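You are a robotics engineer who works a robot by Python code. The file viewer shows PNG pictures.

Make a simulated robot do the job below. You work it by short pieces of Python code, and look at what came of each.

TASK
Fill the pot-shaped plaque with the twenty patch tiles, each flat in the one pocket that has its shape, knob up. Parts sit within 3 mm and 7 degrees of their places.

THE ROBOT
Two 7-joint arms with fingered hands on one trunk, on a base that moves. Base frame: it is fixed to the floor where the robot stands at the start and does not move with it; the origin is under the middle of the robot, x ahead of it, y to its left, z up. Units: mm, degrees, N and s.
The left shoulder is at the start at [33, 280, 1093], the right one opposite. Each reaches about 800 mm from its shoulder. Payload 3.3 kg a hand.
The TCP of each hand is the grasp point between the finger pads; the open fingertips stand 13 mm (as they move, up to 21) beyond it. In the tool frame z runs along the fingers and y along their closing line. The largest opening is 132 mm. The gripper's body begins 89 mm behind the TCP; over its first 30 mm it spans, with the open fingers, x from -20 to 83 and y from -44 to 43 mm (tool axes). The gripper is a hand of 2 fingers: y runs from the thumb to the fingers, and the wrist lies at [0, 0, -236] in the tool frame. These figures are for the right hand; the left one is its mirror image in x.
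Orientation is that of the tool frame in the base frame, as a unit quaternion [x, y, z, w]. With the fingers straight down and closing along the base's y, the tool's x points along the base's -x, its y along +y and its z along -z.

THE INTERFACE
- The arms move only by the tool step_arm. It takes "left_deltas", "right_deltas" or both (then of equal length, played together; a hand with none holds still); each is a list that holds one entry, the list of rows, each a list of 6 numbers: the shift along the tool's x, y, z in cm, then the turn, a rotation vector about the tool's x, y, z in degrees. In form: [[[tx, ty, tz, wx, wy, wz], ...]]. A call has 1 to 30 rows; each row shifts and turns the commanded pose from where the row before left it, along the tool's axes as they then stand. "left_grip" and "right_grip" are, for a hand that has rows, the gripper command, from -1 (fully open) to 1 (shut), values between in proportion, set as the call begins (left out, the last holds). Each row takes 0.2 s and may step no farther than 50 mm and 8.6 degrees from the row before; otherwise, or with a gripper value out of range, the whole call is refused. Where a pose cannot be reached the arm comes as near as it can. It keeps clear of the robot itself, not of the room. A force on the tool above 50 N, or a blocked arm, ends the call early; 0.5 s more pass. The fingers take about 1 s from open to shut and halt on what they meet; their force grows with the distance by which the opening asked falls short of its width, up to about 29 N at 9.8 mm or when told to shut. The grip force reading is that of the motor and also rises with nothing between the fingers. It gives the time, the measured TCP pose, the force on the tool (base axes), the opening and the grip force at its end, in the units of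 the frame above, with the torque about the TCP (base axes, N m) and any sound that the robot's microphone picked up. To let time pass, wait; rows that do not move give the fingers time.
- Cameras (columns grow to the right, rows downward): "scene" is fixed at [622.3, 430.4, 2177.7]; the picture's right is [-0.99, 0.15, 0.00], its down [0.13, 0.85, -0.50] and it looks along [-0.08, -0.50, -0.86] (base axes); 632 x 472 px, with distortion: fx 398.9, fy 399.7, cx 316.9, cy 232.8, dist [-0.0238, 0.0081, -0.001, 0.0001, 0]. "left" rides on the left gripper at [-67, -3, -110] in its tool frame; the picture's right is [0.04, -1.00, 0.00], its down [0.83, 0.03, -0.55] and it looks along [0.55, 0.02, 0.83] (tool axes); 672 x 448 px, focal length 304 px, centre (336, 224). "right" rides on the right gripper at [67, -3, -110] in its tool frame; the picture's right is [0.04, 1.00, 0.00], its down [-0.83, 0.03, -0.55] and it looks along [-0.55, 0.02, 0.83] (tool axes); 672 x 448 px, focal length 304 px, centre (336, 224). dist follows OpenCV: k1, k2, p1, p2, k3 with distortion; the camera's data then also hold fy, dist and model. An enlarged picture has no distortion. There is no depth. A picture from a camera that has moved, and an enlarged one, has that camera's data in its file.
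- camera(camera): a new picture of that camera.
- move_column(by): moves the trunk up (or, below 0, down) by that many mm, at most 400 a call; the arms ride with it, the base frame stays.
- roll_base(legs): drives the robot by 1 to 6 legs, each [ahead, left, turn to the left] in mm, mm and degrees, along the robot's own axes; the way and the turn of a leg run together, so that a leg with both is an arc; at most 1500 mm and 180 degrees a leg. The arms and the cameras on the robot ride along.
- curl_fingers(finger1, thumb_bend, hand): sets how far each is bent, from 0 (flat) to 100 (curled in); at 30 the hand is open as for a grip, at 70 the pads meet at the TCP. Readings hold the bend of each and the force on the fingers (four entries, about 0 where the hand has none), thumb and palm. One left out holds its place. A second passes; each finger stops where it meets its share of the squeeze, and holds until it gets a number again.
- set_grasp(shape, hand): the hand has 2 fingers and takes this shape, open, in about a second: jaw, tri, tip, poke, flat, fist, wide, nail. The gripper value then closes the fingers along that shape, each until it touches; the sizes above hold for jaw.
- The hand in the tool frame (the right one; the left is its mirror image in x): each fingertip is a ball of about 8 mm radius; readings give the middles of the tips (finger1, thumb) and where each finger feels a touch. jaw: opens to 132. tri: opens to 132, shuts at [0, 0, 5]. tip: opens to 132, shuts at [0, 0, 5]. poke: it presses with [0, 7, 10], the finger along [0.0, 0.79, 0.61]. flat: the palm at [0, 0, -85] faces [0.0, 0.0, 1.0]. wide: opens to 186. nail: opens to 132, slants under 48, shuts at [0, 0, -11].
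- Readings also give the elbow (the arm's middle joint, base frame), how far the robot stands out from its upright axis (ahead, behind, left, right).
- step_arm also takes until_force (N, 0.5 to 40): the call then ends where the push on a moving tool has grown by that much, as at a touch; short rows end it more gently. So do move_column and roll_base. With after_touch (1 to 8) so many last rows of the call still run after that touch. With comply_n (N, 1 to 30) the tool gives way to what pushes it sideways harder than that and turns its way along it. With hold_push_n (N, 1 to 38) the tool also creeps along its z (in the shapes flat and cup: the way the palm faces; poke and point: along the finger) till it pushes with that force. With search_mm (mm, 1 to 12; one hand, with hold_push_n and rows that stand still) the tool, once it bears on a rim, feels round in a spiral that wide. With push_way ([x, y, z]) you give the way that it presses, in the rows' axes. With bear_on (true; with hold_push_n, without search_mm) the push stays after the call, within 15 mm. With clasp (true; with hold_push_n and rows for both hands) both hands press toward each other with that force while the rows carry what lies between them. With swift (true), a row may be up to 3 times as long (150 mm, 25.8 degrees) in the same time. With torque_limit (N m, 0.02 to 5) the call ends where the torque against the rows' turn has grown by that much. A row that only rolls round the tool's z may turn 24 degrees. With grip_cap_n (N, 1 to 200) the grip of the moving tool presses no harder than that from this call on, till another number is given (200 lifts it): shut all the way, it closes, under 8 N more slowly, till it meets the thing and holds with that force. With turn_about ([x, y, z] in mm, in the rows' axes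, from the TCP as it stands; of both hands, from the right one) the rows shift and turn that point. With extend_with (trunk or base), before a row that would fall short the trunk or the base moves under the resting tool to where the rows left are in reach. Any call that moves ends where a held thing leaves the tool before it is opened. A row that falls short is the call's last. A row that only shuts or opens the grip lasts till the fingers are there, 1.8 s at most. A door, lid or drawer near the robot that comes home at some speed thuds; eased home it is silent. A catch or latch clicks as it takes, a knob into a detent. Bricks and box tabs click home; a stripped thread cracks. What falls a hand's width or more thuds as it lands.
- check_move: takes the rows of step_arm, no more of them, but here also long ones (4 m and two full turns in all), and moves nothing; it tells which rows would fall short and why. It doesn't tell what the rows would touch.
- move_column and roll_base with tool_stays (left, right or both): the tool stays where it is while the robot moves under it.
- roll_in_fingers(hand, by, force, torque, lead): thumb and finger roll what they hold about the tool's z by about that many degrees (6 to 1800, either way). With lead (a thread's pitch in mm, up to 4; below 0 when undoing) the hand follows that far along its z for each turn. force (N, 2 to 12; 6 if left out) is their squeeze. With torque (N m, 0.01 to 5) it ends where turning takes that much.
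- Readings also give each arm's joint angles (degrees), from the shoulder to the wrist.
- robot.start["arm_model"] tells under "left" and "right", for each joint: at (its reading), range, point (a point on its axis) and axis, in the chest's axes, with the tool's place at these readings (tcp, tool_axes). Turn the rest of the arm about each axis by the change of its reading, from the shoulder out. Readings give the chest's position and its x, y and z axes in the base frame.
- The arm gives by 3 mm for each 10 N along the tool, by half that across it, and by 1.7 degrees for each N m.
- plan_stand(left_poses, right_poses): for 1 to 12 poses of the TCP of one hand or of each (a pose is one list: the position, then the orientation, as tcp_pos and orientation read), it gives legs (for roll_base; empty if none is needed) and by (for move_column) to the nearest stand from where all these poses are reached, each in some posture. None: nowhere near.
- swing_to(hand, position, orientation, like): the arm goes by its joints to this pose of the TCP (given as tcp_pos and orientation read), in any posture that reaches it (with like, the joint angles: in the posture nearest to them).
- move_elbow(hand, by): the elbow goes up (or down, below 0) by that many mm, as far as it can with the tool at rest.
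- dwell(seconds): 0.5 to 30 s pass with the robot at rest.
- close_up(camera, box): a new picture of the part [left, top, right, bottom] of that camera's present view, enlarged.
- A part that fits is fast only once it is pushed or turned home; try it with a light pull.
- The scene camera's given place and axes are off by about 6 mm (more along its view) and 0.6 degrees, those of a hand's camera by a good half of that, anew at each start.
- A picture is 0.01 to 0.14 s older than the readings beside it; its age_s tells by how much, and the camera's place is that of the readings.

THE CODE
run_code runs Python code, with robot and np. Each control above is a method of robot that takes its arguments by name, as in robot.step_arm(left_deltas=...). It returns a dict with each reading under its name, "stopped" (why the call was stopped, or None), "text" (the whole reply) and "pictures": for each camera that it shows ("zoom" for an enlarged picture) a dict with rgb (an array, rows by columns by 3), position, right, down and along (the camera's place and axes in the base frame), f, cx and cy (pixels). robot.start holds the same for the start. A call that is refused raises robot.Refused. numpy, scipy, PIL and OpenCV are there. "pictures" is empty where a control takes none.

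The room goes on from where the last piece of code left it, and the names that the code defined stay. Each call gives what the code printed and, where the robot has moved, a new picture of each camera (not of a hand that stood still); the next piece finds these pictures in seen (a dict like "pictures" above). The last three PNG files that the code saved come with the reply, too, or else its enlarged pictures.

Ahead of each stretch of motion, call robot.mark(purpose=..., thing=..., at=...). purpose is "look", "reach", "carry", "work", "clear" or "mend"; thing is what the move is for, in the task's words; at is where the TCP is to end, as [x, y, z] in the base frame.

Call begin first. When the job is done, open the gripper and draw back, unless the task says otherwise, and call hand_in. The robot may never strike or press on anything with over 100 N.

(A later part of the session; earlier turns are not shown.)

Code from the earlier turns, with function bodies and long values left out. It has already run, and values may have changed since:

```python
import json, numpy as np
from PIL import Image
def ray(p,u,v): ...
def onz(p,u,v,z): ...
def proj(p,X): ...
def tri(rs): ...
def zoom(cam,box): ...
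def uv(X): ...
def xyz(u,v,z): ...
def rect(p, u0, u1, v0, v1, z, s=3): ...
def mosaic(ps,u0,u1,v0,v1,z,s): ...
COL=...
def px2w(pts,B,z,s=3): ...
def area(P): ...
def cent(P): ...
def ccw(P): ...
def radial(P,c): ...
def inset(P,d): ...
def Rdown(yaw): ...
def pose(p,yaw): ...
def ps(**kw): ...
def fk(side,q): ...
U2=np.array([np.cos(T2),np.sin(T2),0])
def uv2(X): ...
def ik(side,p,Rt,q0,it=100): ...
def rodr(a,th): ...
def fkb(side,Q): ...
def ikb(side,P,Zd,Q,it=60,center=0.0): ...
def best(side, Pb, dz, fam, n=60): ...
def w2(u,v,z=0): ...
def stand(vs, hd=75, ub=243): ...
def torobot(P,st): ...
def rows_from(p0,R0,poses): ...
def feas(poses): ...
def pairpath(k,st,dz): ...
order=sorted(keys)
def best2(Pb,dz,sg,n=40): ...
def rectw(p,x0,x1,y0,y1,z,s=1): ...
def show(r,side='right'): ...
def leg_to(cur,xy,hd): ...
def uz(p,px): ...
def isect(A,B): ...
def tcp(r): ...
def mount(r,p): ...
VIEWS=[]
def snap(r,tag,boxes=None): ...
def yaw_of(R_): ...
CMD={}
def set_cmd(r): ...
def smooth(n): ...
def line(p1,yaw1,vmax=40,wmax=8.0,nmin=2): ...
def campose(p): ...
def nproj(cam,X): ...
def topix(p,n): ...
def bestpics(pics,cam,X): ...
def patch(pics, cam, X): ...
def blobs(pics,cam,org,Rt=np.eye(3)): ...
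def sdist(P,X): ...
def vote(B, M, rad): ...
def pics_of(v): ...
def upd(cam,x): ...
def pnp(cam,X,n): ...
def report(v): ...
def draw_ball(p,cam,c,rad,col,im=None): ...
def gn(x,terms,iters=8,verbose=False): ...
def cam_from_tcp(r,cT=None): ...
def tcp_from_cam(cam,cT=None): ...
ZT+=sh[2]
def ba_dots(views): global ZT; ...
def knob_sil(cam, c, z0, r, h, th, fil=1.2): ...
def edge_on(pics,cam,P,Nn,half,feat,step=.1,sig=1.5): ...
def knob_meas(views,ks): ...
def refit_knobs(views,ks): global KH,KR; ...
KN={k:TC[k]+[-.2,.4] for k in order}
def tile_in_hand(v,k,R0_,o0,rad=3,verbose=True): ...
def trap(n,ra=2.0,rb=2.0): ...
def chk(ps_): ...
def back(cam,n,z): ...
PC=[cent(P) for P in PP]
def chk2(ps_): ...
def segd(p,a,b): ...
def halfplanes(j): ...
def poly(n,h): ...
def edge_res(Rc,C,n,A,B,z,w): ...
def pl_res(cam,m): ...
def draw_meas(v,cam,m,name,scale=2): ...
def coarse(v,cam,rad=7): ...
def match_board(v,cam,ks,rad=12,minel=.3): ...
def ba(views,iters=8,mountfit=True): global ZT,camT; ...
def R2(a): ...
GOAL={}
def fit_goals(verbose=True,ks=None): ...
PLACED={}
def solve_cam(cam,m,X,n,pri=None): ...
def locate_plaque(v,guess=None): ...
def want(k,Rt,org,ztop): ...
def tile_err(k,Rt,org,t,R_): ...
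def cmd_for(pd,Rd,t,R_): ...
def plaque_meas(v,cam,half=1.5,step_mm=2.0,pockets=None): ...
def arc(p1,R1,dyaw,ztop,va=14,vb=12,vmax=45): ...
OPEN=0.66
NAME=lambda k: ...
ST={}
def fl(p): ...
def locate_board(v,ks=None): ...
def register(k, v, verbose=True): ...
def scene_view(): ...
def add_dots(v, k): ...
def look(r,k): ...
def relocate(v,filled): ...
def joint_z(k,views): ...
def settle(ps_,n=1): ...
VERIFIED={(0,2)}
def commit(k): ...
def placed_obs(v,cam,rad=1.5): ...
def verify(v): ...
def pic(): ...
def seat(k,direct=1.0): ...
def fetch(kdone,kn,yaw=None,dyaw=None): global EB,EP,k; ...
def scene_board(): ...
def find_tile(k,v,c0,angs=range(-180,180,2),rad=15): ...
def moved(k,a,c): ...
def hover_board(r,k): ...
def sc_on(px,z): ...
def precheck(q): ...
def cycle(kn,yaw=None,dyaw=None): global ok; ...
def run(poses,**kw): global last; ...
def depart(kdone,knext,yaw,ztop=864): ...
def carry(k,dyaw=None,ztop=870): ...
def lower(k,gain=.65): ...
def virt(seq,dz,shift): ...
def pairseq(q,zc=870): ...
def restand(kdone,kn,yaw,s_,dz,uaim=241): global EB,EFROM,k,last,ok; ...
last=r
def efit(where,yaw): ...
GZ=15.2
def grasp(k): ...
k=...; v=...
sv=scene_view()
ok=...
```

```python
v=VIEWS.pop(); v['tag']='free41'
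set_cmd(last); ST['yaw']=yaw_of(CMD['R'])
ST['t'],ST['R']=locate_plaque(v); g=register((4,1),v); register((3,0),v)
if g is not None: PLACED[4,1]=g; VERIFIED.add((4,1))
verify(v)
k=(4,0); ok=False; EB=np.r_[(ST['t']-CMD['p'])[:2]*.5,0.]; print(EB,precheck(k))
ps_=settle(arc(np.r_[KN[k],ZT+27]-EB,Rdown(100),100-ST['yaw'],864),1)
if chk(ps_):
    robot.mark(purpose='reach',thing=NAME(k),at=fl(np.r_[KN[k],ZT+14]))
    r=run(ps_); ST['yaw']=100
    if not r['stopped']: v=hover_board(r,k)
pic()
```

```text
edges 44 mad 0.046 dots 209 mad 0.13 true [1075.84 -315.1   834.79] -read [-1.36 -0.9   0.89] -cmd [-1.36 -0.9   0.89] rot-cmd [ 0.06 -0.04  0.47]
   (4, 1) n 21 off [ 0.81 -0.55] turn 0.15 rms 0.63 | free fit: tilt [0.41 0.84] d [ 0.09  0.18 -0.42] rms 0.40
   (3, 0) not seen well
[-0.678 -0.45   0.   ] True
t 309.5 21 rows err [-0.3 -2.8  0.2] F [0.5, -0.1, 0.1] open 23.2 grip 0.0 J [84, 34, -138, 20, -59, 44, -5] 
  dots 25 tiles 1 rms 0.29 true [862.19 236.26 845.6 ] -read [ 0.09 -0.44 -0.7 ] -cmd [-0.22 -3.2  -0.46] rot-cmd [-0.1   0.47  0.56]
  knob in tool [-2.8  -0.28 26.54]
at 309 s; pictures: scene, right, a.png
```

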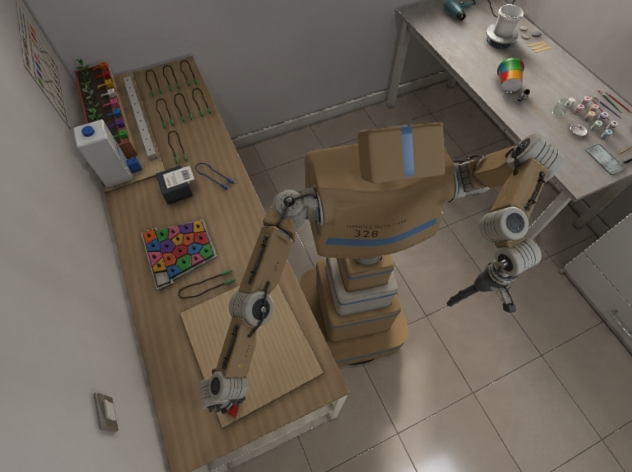

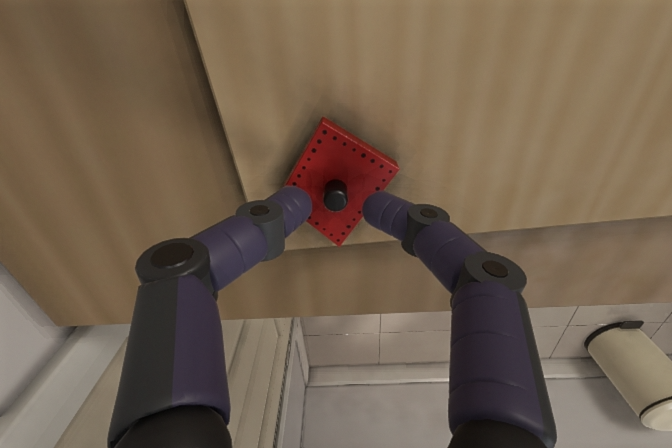

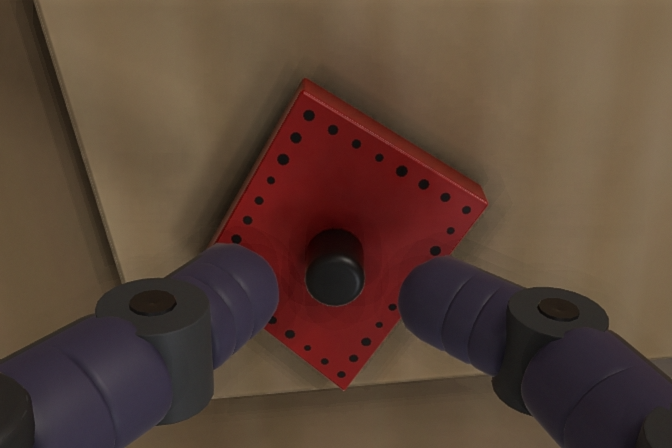

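```python
d=np.r_[KN[k],ZT+GZ]-ST['t']; print(d,chk2([(CMD['p']+d,CMD['R'])]))
sv=scene_view(); 
for q in [(4,1),(3,0)]: register(q,sv)
if chk2([(CMD['p']+d*[.75,.75,1],CMD['R'])])=='ok' and grasp(k):
    EP=np.array([-1.2,-.6,.5])
    if carry(k) is not None: ok=seat(k)
print(ok); pic()
```

```text
[ -0.453   2.754 -11.339] ok
   (4, 1) n 20 off [ 0.72 -0.59] turn 0.07 rms 0.06 | free fit: tilt [-0.63  0.02] d [  3.4   -5.65 -10.29] rms 0.03
   (3, 0) n 15 off [0.35 0.33] turn 0.35 rms 0.03 | free fit: tilt [-0.01  0.09] d [ 0.07 -0.16 -0.26] rms 0.03
t 310.5 3 rows err [-0.4 -2.1 -0.7] F [0.2, 0.3, -1.0] open 23.2 grip 0.1 J [83, 33, -141, 19, -55, 47, -1] 
t 311.8 2 rows err [-0.2 -2.1 -0.8] F [-0.2, -0.6, 0.9] open 8.8 grip 13.9 J [82, 33, -141, 19, -55, 47, -1] 
  in hand: n 23 / 31 rms 0.40 origin [-0.49  0.88 14.9 ] turn [ 0.9   0.07 -0.37] normal [-0.001  0.024 -1.   ]
  fingers [12.0, 0.0, 0.1, 0.0, 12.1, 0.0] [[0.1, 5.4, 4.4], [-0.4, -5.2, 4.5]]
t 318.0 25 rows err [-2.2 -0.1  1.5] F [0.1, 0.5, -0.3] open 8.8 grip 13.6 J [94, 106, -135, 37, -59, 31, 80] 
  in hand: n 23 / 31 rms 0.37 origin [-0.41  0.79 15.24] turn [ 0.29  0.01 -0.26] normal [-0.001  0.029 -1.   ]
  edges 0 mad 0.000 dots 226 mad 0.16 true [1097.67 -243.02  845.29] -read [-0.93  0.48  0.59] -cmd [-3.14  0.35  2.13] rot-cmd [-0.22 -0.35  0.51]
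  tile off [-1.97  0.88] turn [-1.35  0.87  0.07] bottom over floor 9.01..10.76 least gap -0.83
   (3, 0) n 16 off [0.42 0.42] turn 0.35 rms 0.11 | free fit: tilt [ 0.   -0.01] d [-0.   -0.02 -0.02] rms 0.11
t 318.8 3 rows err [-2.1  2.6  1. ] F [0.5, 0.2, -0.8] open 8.8 grip 13.9 J [95, 107, -135, 38, -58, 30, 80] 
  in hand: n 24 / 31 rms 0.56 origin [-0.39  0.78 15.21] turn [-0.05  0.02  0.  ] normal [-0.001  0.028 -1.   ]
  edges 0 mad 0.000 dots 216 mad 0.15 true [1099.21 -242.19  841.66] -read [-1.09 -0.69 -0.44] -cmd [-3.14  1.87  0.52] rot-cmd [-0.03 -0.29  0.6 ]
  tile off [-0.28  2.08] turn [0.05 0.18 0.1 ] bottom over floor 6.23..6.44 least gap -1.07
t 319.4 3 rows err [ 0.3 -0.5  1.3] F [0.1, 0.8, -0.7] open 8.8 grip 13.8 J [95, 107, -136, 37, -58, 31, 80] 
  in hand: n 24 / 31 rms 0.65 origin [-0.39  0.78 15.22] turn [-0. -0. -0.] normal [-0.001  0.028 -1.   ]
  edges 0 mad 0.000 dots 216 mad 0.14 true [1100.34 -245.43  842.3 ] -read [-2.56  0.77 -0.1 ] -cmd [-2.24  0.26  1.15] rot-cmd [-0.06 -0.23  0.59]
  tile off [ 0.83 -1.17] turn [0.02 0.23 0.1 ] bottom over floor 6.84..7.09 least gap -0.18
t 320.1 3 rows err [ 1.2 -1.5  1.3] F [0.0, -0.3, 0.3] open 8.8 grip 14.3 J [95, 107, -136, 37, -58, 31, 80] 
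  in hand: n 23 / 31 rms 0.37 origin [-0.41  0.79 15.25] turn [ 0.07 -0.03 -0.01] normal [-0.001  0.029 -1.   ]
  edges 0 mad 0.000 dots 215 mad 0.15 true [1100.51 -245.38  842.31] -read [-2.59  0.92 -0.09] -cmd [-1.42 -0.61  1.17] rot-cmd [-0.06 -0.26  0.57]
  tile off [ 1.03 -1.13] turn [-0.06  0.24  0.08] bottom over floor 6.85..7.04 least gap -0.17
t 320.9 3 rows err [-0.2 -0.4  0.5] F [0.1, 0.1, -0.5] open 8.8 grip 14.2 J [95, 107, -135, 38, -58, 31, 80] 
  in hand: n 23 / 31 rms 0.37 origin [-0.41  0.79 15.25] turn [-0.01  0.01 -0.  ] normal [-0.001  0.029 -1.   ]
  edges 0 mad 0.000 dots 216 mad 0.14 true [1099.53 -244.15  841.92] -read [-1.37  0.15  0.32] -cmd [-1.59 -0.26  0.77] rot-cmd [-0.07 -0.26  0.58]
  tile off [0.05 0.11] turn [-0.05  0.24  0.1 ] bottom over floor 6.45..6.66 least gap 0.93
False
at 321 s; pictures: scene, right, a.png
```

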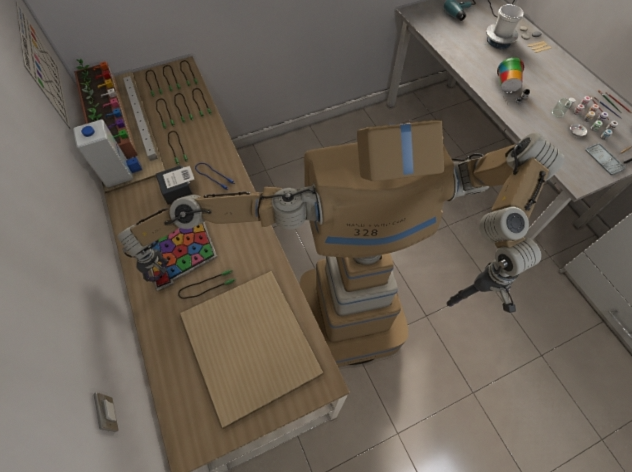

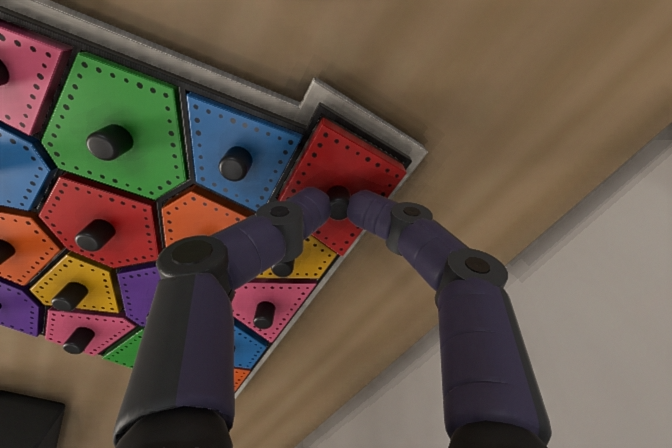

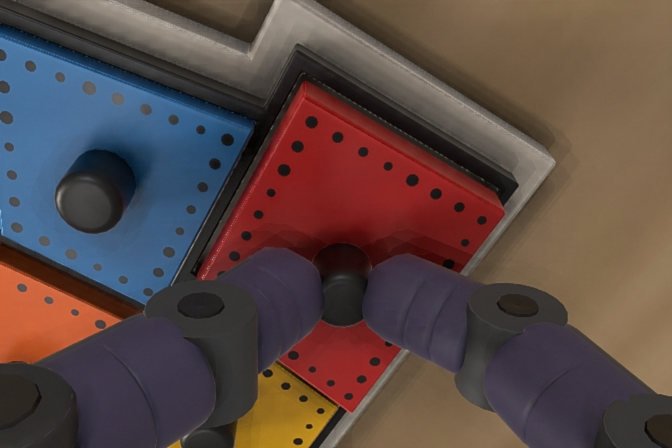

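```python
ok=lower(k); print(ok); pic()
```

```text
t 322.1 4 rows err [-0.6 -1.4  1. ] F [0.1, 0.0, 0.7] open 8.1 grip 14.6 J [97, 107, -138, 38, -56, 31, 81] 
  in hand: n 23 / 31 rms 0.38 origin [-0.5   1.15 15.19] turn [ 0.22 -0.14  0.1 ] normal [ 0.001  0.033 -0.999]
  edges 0 mad 0.000 dots 210 mad 0.15 true [1098.49 -244.59  835.45] -read [-2.01  0.71  0.65] -cmd [-2.63 -0.7   1.67] rot-cmd [-0.   -0.26  0.54]
  tile off [-0.67 -0.14] turn [-0.23  0.3  -0.04] bottom over floor -0.02..0.35 least gap 0.30
True
at 322 s; pictures: scene, right, a.png
```

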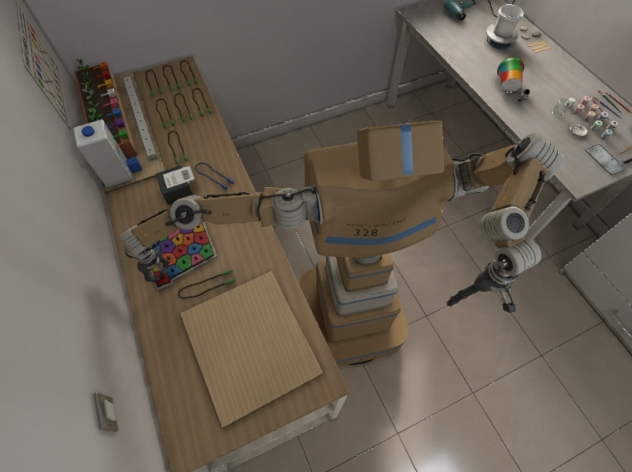

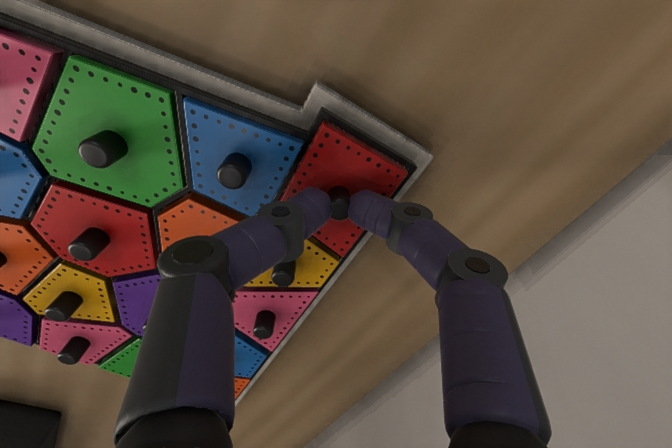

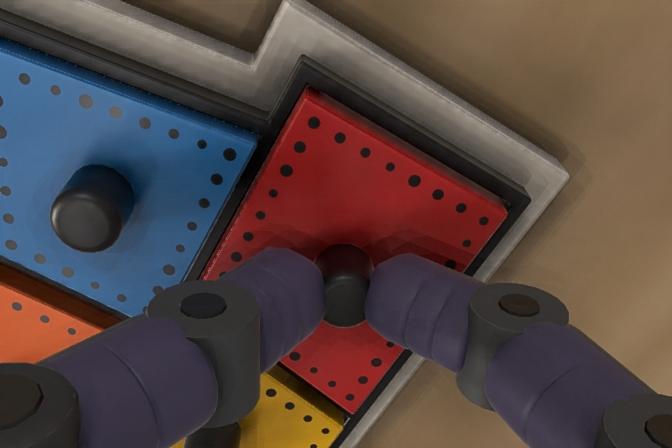

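```python
commit(k)
ps_=arc([985,-205,890],Rdown(-62),-62-ST['yaw'],891,vb=0.5)
if chk(ps_):
    robot.mark(purpose='clear',thing=NAME(k),at=[985.,-205.,890.])
    r=run([(CMD['p'].copy(),CMD['R'])]*2,right_grip=OPEN)
    r=run(ps_)
    if not r['stopped']:
        ST['yaw']=-62; v=snap(r,'final1'); ST['t'],ST['R']=locate_plaque(v)
        for q in order: register(q,v)
        Image.fromarray(zoom('right',[130,60,540,333])['rgb']).save('a.png')
```

```text
t 323.2 2 rows err [-1.7  1.1  0.4] F [-0.1, 1.0, 2.0] open 25.2 grip 0.1 J [97, 107, -139, 38, -56, 31, 81] 
t 325.9 9 rows err [-0.8  0.1 -1.4] F [0.5, -0.7, -0.3] open 22.6 grip 0.0 J [77, 129, -99, 96, -68, 6, 123] 
  edges 0 mad 0.000 dots 359 mad 0.07 true [ 982.57 -205.63  888.94] -read [-1.63 -0.73  0.34] -cmd [-2.43 -0.63 -1.06] rot-cmd [ 0.05 -0.08  0.44]
   (0, 0) n 18 off [ 0.39 -0.29] turn 0.04 rms 0.09 | free fit: tilt [ 0.   -0.07] d [ 0.1  -0.41 -0.26] rms 0.08
   (0, 1) n 27 off [-0.33 -0.9 ] turn 0.02 rms 0.05 | free fit: tilt [0.03 0.01] d [-0.07  0.08  0.06] rms 0.05
   (0, 2) not seen well
   (0, 3) n 24 off [0.31 0.31] turn -0.41 rms 0.06 | free fit: tilt [-0.01  0.01] d [ 0.12 -0.31 -0.2 ] rms 0.05
   (1, 0) not seen well
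   (1, 1) n 33 off [0.12 0.71] turn 0.00 rms 0.05 | free fit: tilt [0.04 0.03] d [ 0.01 -0.02 -0.03] rms 0.04
   (1, 2) n 24 off [0.42 0.85] turn 0.01 rms 0.07 | free fit: tilt [0.   0.01] d [ 0.1  -0.14 -0.09] rms 0.06
   (1, 3) not seen well
   (2, 0) n 25 off [0.36 0.65] turn 0.06 rms 0.08 | free fit: tilt [0.03 0.06] d [-0.11  0.12  0.18] rms 0.07
   (2, 1) n 31 off [-0.51 -0.34] turn 0.02 rms 0.06 | free fit: tilt [-0.02 -0.03] d [ 0.08 -0.13 -0.1 ] rms 0.05
   (2, 2) not seen well
   (2, 3) n 22 off [-0.47  0.48] turn 0.07 rms 0.08 | free fit: tilt [ 0.07 -0.01] d [-0.04  0.11  0.08] rms 0.08
   (3, 0) n 26 off [0.45 0.37] turn 0.39 rms 0.14 | free fit: tilt [-0.07 -0.02] d [ 0.01 -0.04 -0.03] rms 0.13
   (3, 1) n 31 off [-0.14  0.59] turn -0.04 rms 0.07 | free fit: tilt [-0.03  0.05] d [ 0.01 -0.02 -0.02] rms 0.06
   (3, 2) n 28 off [0.37 0.71] turn 0.03 rms 0.08 | free fit: tilt [ 0.03 -0.06] d [-0.12  0.22  0.14] rms 0.07
   (3, 3) n 20 off [0.19 0.51] turn -0.49 rms 0.12 | free fit: tilt [-0.   -0.08] d [ 0.02 -0.11 -0.11] rms 0.11
   (4, 0) n 12 off [-0.62 -0.25] turn 0.04 rms 0.09 | free fit: tilt [-0.1  -0.08] d [ 0.11 -0.09 -0.17] rms 0.08
   (4, 1) n 29 off [ 0.77 -0.56] turn 0.01 rms 0.29 | free fit: tilt [-0.32  0.11] d [ 0.76 -1.   -1.08] rms 0.17
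   (4, 2) n 29 off [0.27 1.12] turn -0.02 rms 0.07 | free fit: tilt [-0.03  0.02] d [-0.01  0.01  0.01] rms 0.07
   (4, 3) n 24 off [-0.57  0.28] turn 0.03 rms 0.05 | free fit: tilt [-0.   -0.01] d [-0.07  0.06  0.08] rms 0.04
at 326 s; pictures: scene, right, a.png
```

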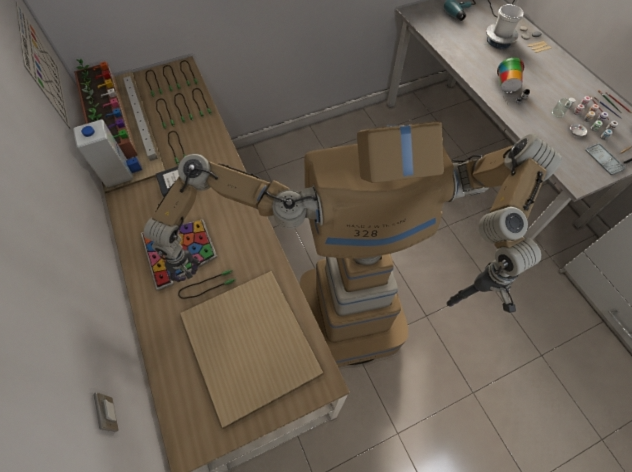

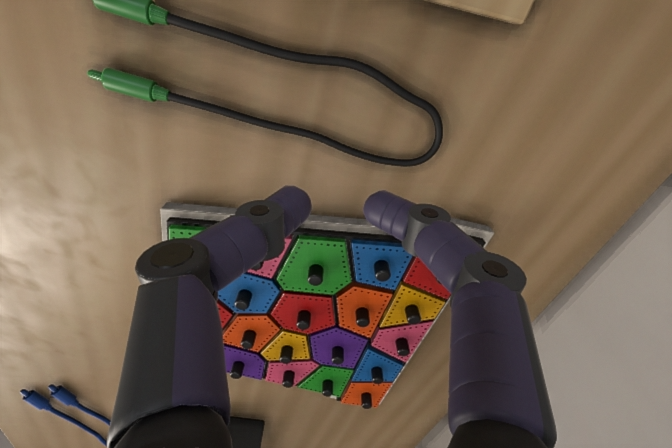

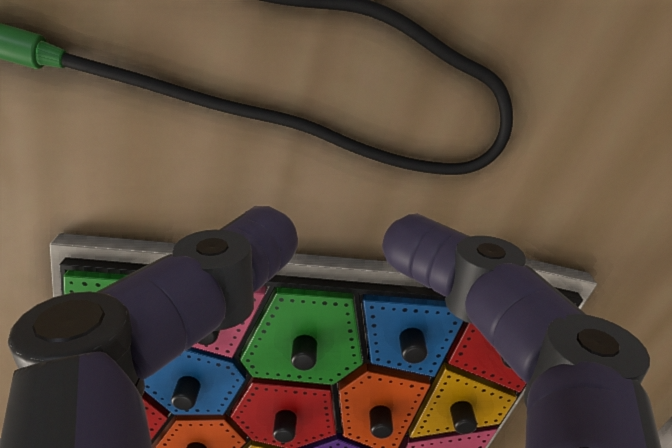

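```python
for tgt,yw in [([790,70,900],-15),([790,70,890],-15),([820,90,885],-15)]:
    p_=CMD['p']; y0=yaw_of(CMD['R']); ss=trap(11,2.5,2.5)
    ps_=[(p_+(np.array(tgt)-p_)*s+U2*0,Rdown(y0+(yw-y0)*s)) for s in ss]
    if chk(ps_): break
else: ps_=None
if ps_:
    robot.mark(purpose='clear',thing='pot-shaped plaque',at=fl(tgt))
    r=run(ps_,right_grip=-1.0)
    sv=scene_view(); Image.fromarray(sv['full']['rgb']).resize((1264,944),Image.BICUBIC).save('a.png')
    def blobs_soft(pics,cam,org,Rt=np.eye(3)): return blobs(pics,cam,org,Rt)
    for q in order:
        g=register(q,sv,False)
        print(q,COL[q],'scene: not measured' if g is None else 'off %s turn %.2f  vs hand %s'%((g[1]-GOAL[q][1]).round(2),np.degrees(g[0]-GOAL[q][0]),(g[1]-PLACED[q][1]).round(2)))
    a_=np.asarray(robot.start['pictures']['scene']['rgb']); b_=robot.camera(camera='scene')['pictures']['scene']['rgb']
    Image.fromarray(np.hstack([a_[:, :360],b_[:, :360]])).resize((1440,944),Image.BICUBIC).save('b.png')
```

```text
t 329.7 11 rows err [-1.4  0.3 -0.2] F [-0.3, -0.5, 0.4] open 131.3 grip 0.1 J [-34, 118, 5, 115, -50, 7, 147] 
   (0, 0) not seen well
(0, 0) purple scene: not measured
(0, 1) blue off [-0.36 -0.91] turn -0.00  vs hand [ 0.   -0.03]
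   (0, 2) not seen well
(0, 2) green scene: not measured
(0, 3) pink off [0.23 0.34] turn -0.39  vs hand [-0.09  0.03]
   (1, 0) not seen well
(1, 0) red scene: not measured
(1, 1) green off [0.1  0.64] turn 0.01  vs hand [-0.05 -0.1 ]
(1, 2) orange off [0.37 0.89] turn 0.01  vs hand [-0.01  0.01]
   (1, 3) not seen well
(1, 3) yellow scene: not measured
(2, 0) blue off [0.35 0.56] turn 0.04  vs hand [ 0.02 -0.  ]
(2, 1) purple off [-0.56 -0.37] turn 0.03  vs hand [-0.08 -0.04]
   (2, 2) not seen well
(2, 2) pink scene: not measured
   (2, 3) not seen well
(2, 3) yellow scene: not measured
   (3, 0) not seen well
(3, 0) orange scene: not measured
   (3, 1) not seen well
(3, 1) red scene: not measured
(3, 2) green off [0.31 0.73] turn -0.01  vs hand [-0.04  0.02]
   (3, 3) not seen well
(3, 3) blue scene: not measured
(4, 0) red off [-0.61 -0.31] turn 0.10  vs hand [ 0.06 -0.17]
(4, 1) orange off [ 0.71 -0.59] turn 0.06  vs hand [-0.1  -0.04]
(4, 2) pink off [0.23 1.1 ] turn 0.01  vs hand [-0.03 -0.01]
(4, 3) yellow off [-0.57  0.21] turn 0.03  vs hand [-0.02 -0.08]
at 330 s; pictures: scene, right, a.png, b.png
```

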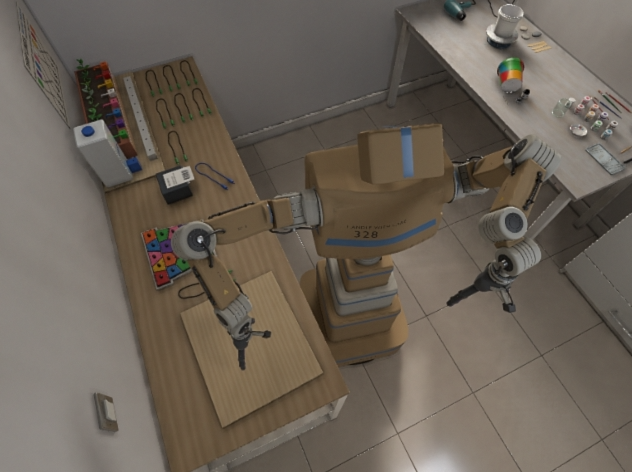

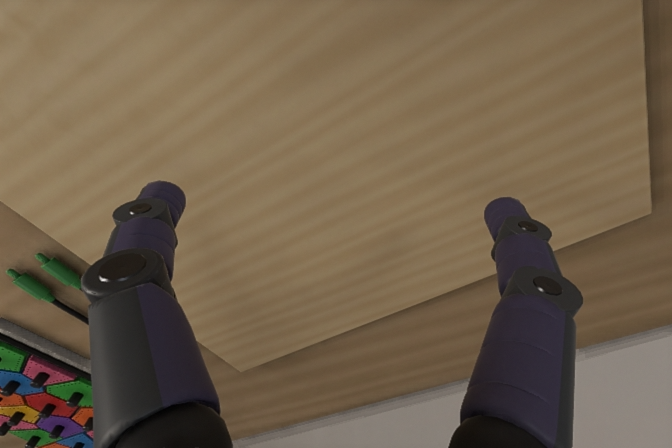

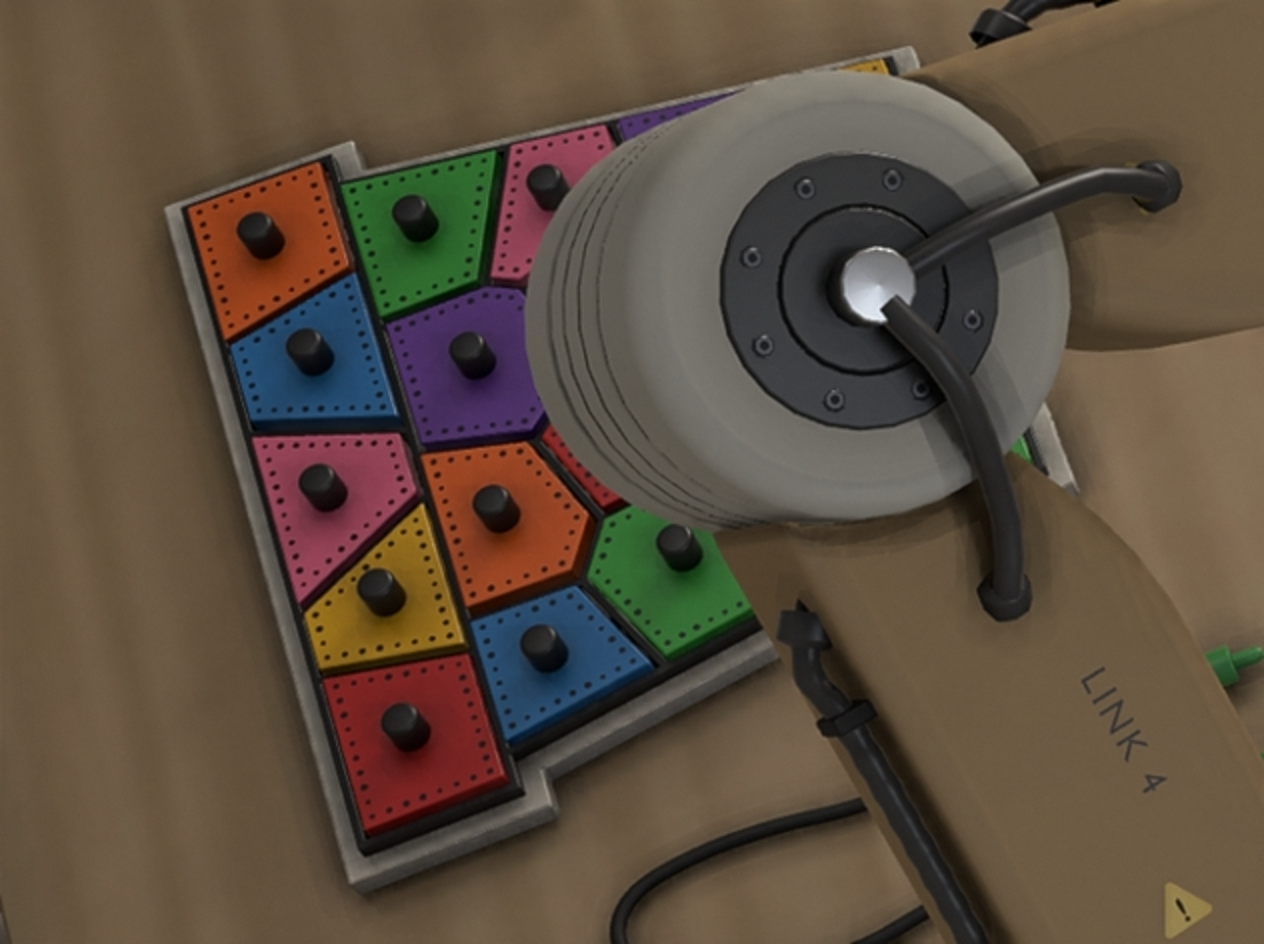

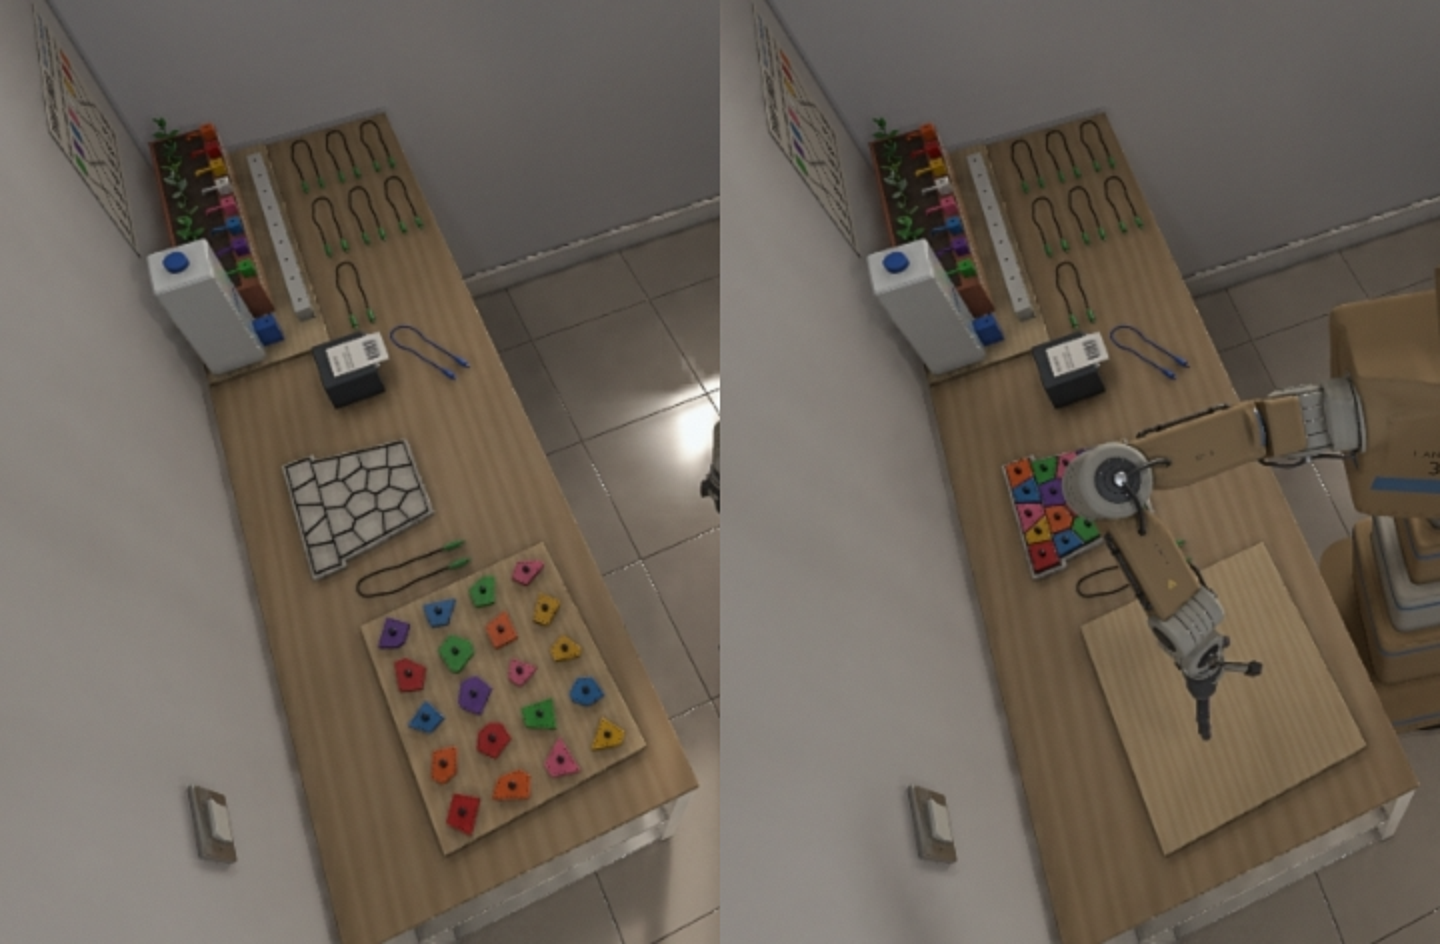

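```python
a_=zoom('right',[0,300,200,448]); Image.fromarray(a_['rgb']).save('a.png')
pl_=robot.camera(camera='left')['pictures']['left']; c_=proj(pl_,np.r_[np.mean(PC,0),820])[0]; print(c_)
b_=zoom('left',[560,270,672,345]); Image.fromarray(b_['rgb']).save('b.png')
for q in [(0,2),(1,0),(1,3),(2,2)]: print(q,COL[q],q in VERIFIED,(PLACED[q][1]-GOAL[q][1]).round(2),round(np.degrees(PLACED[q][0]-GOAL[q][0]),2))
print(len(PLACED),max(np.linalg.norm(PLACED[q][1]-GOAL[q][1]) for q in PLACED),max(abs(np.degrees(PLACED[q][0]-GOAL[q][0])) for q in PLACED))
```

```text
[708.469 307.312]
(0, 2) green True [-0.32  0.49] 0.05
(1, 0) red True [ 0.38 -0.44] 0.05
(1, 3) yellow True [ 0.2  -0.44] 0.14
(2, 2) pink True [ 0.43 -0.52] 0.08
20 1.1376312095751715 0.4875143326983344
at 330 s; pictures: a.png, b.png
```

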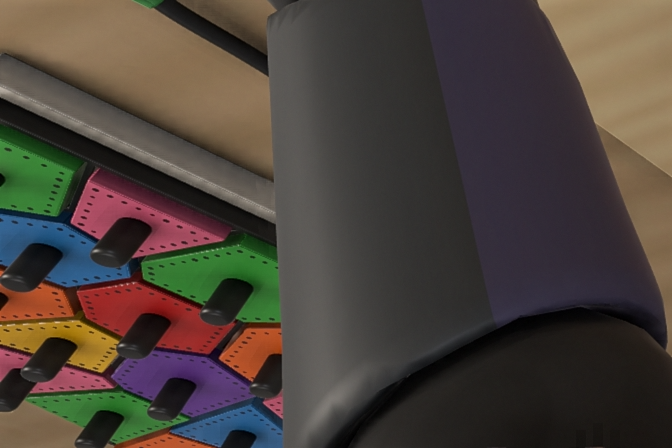

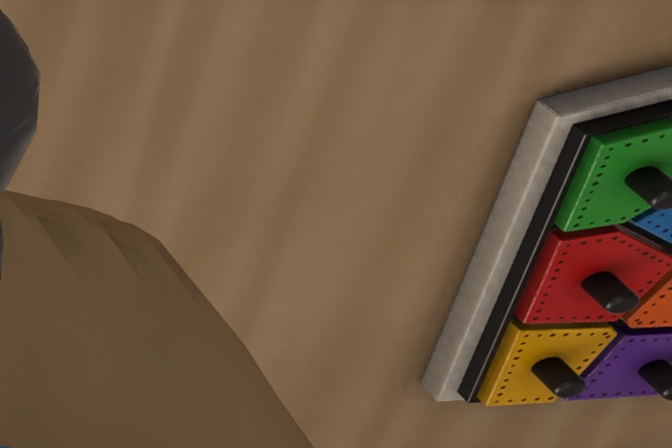

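Request:
hand_in()

```text
Handed in.
```

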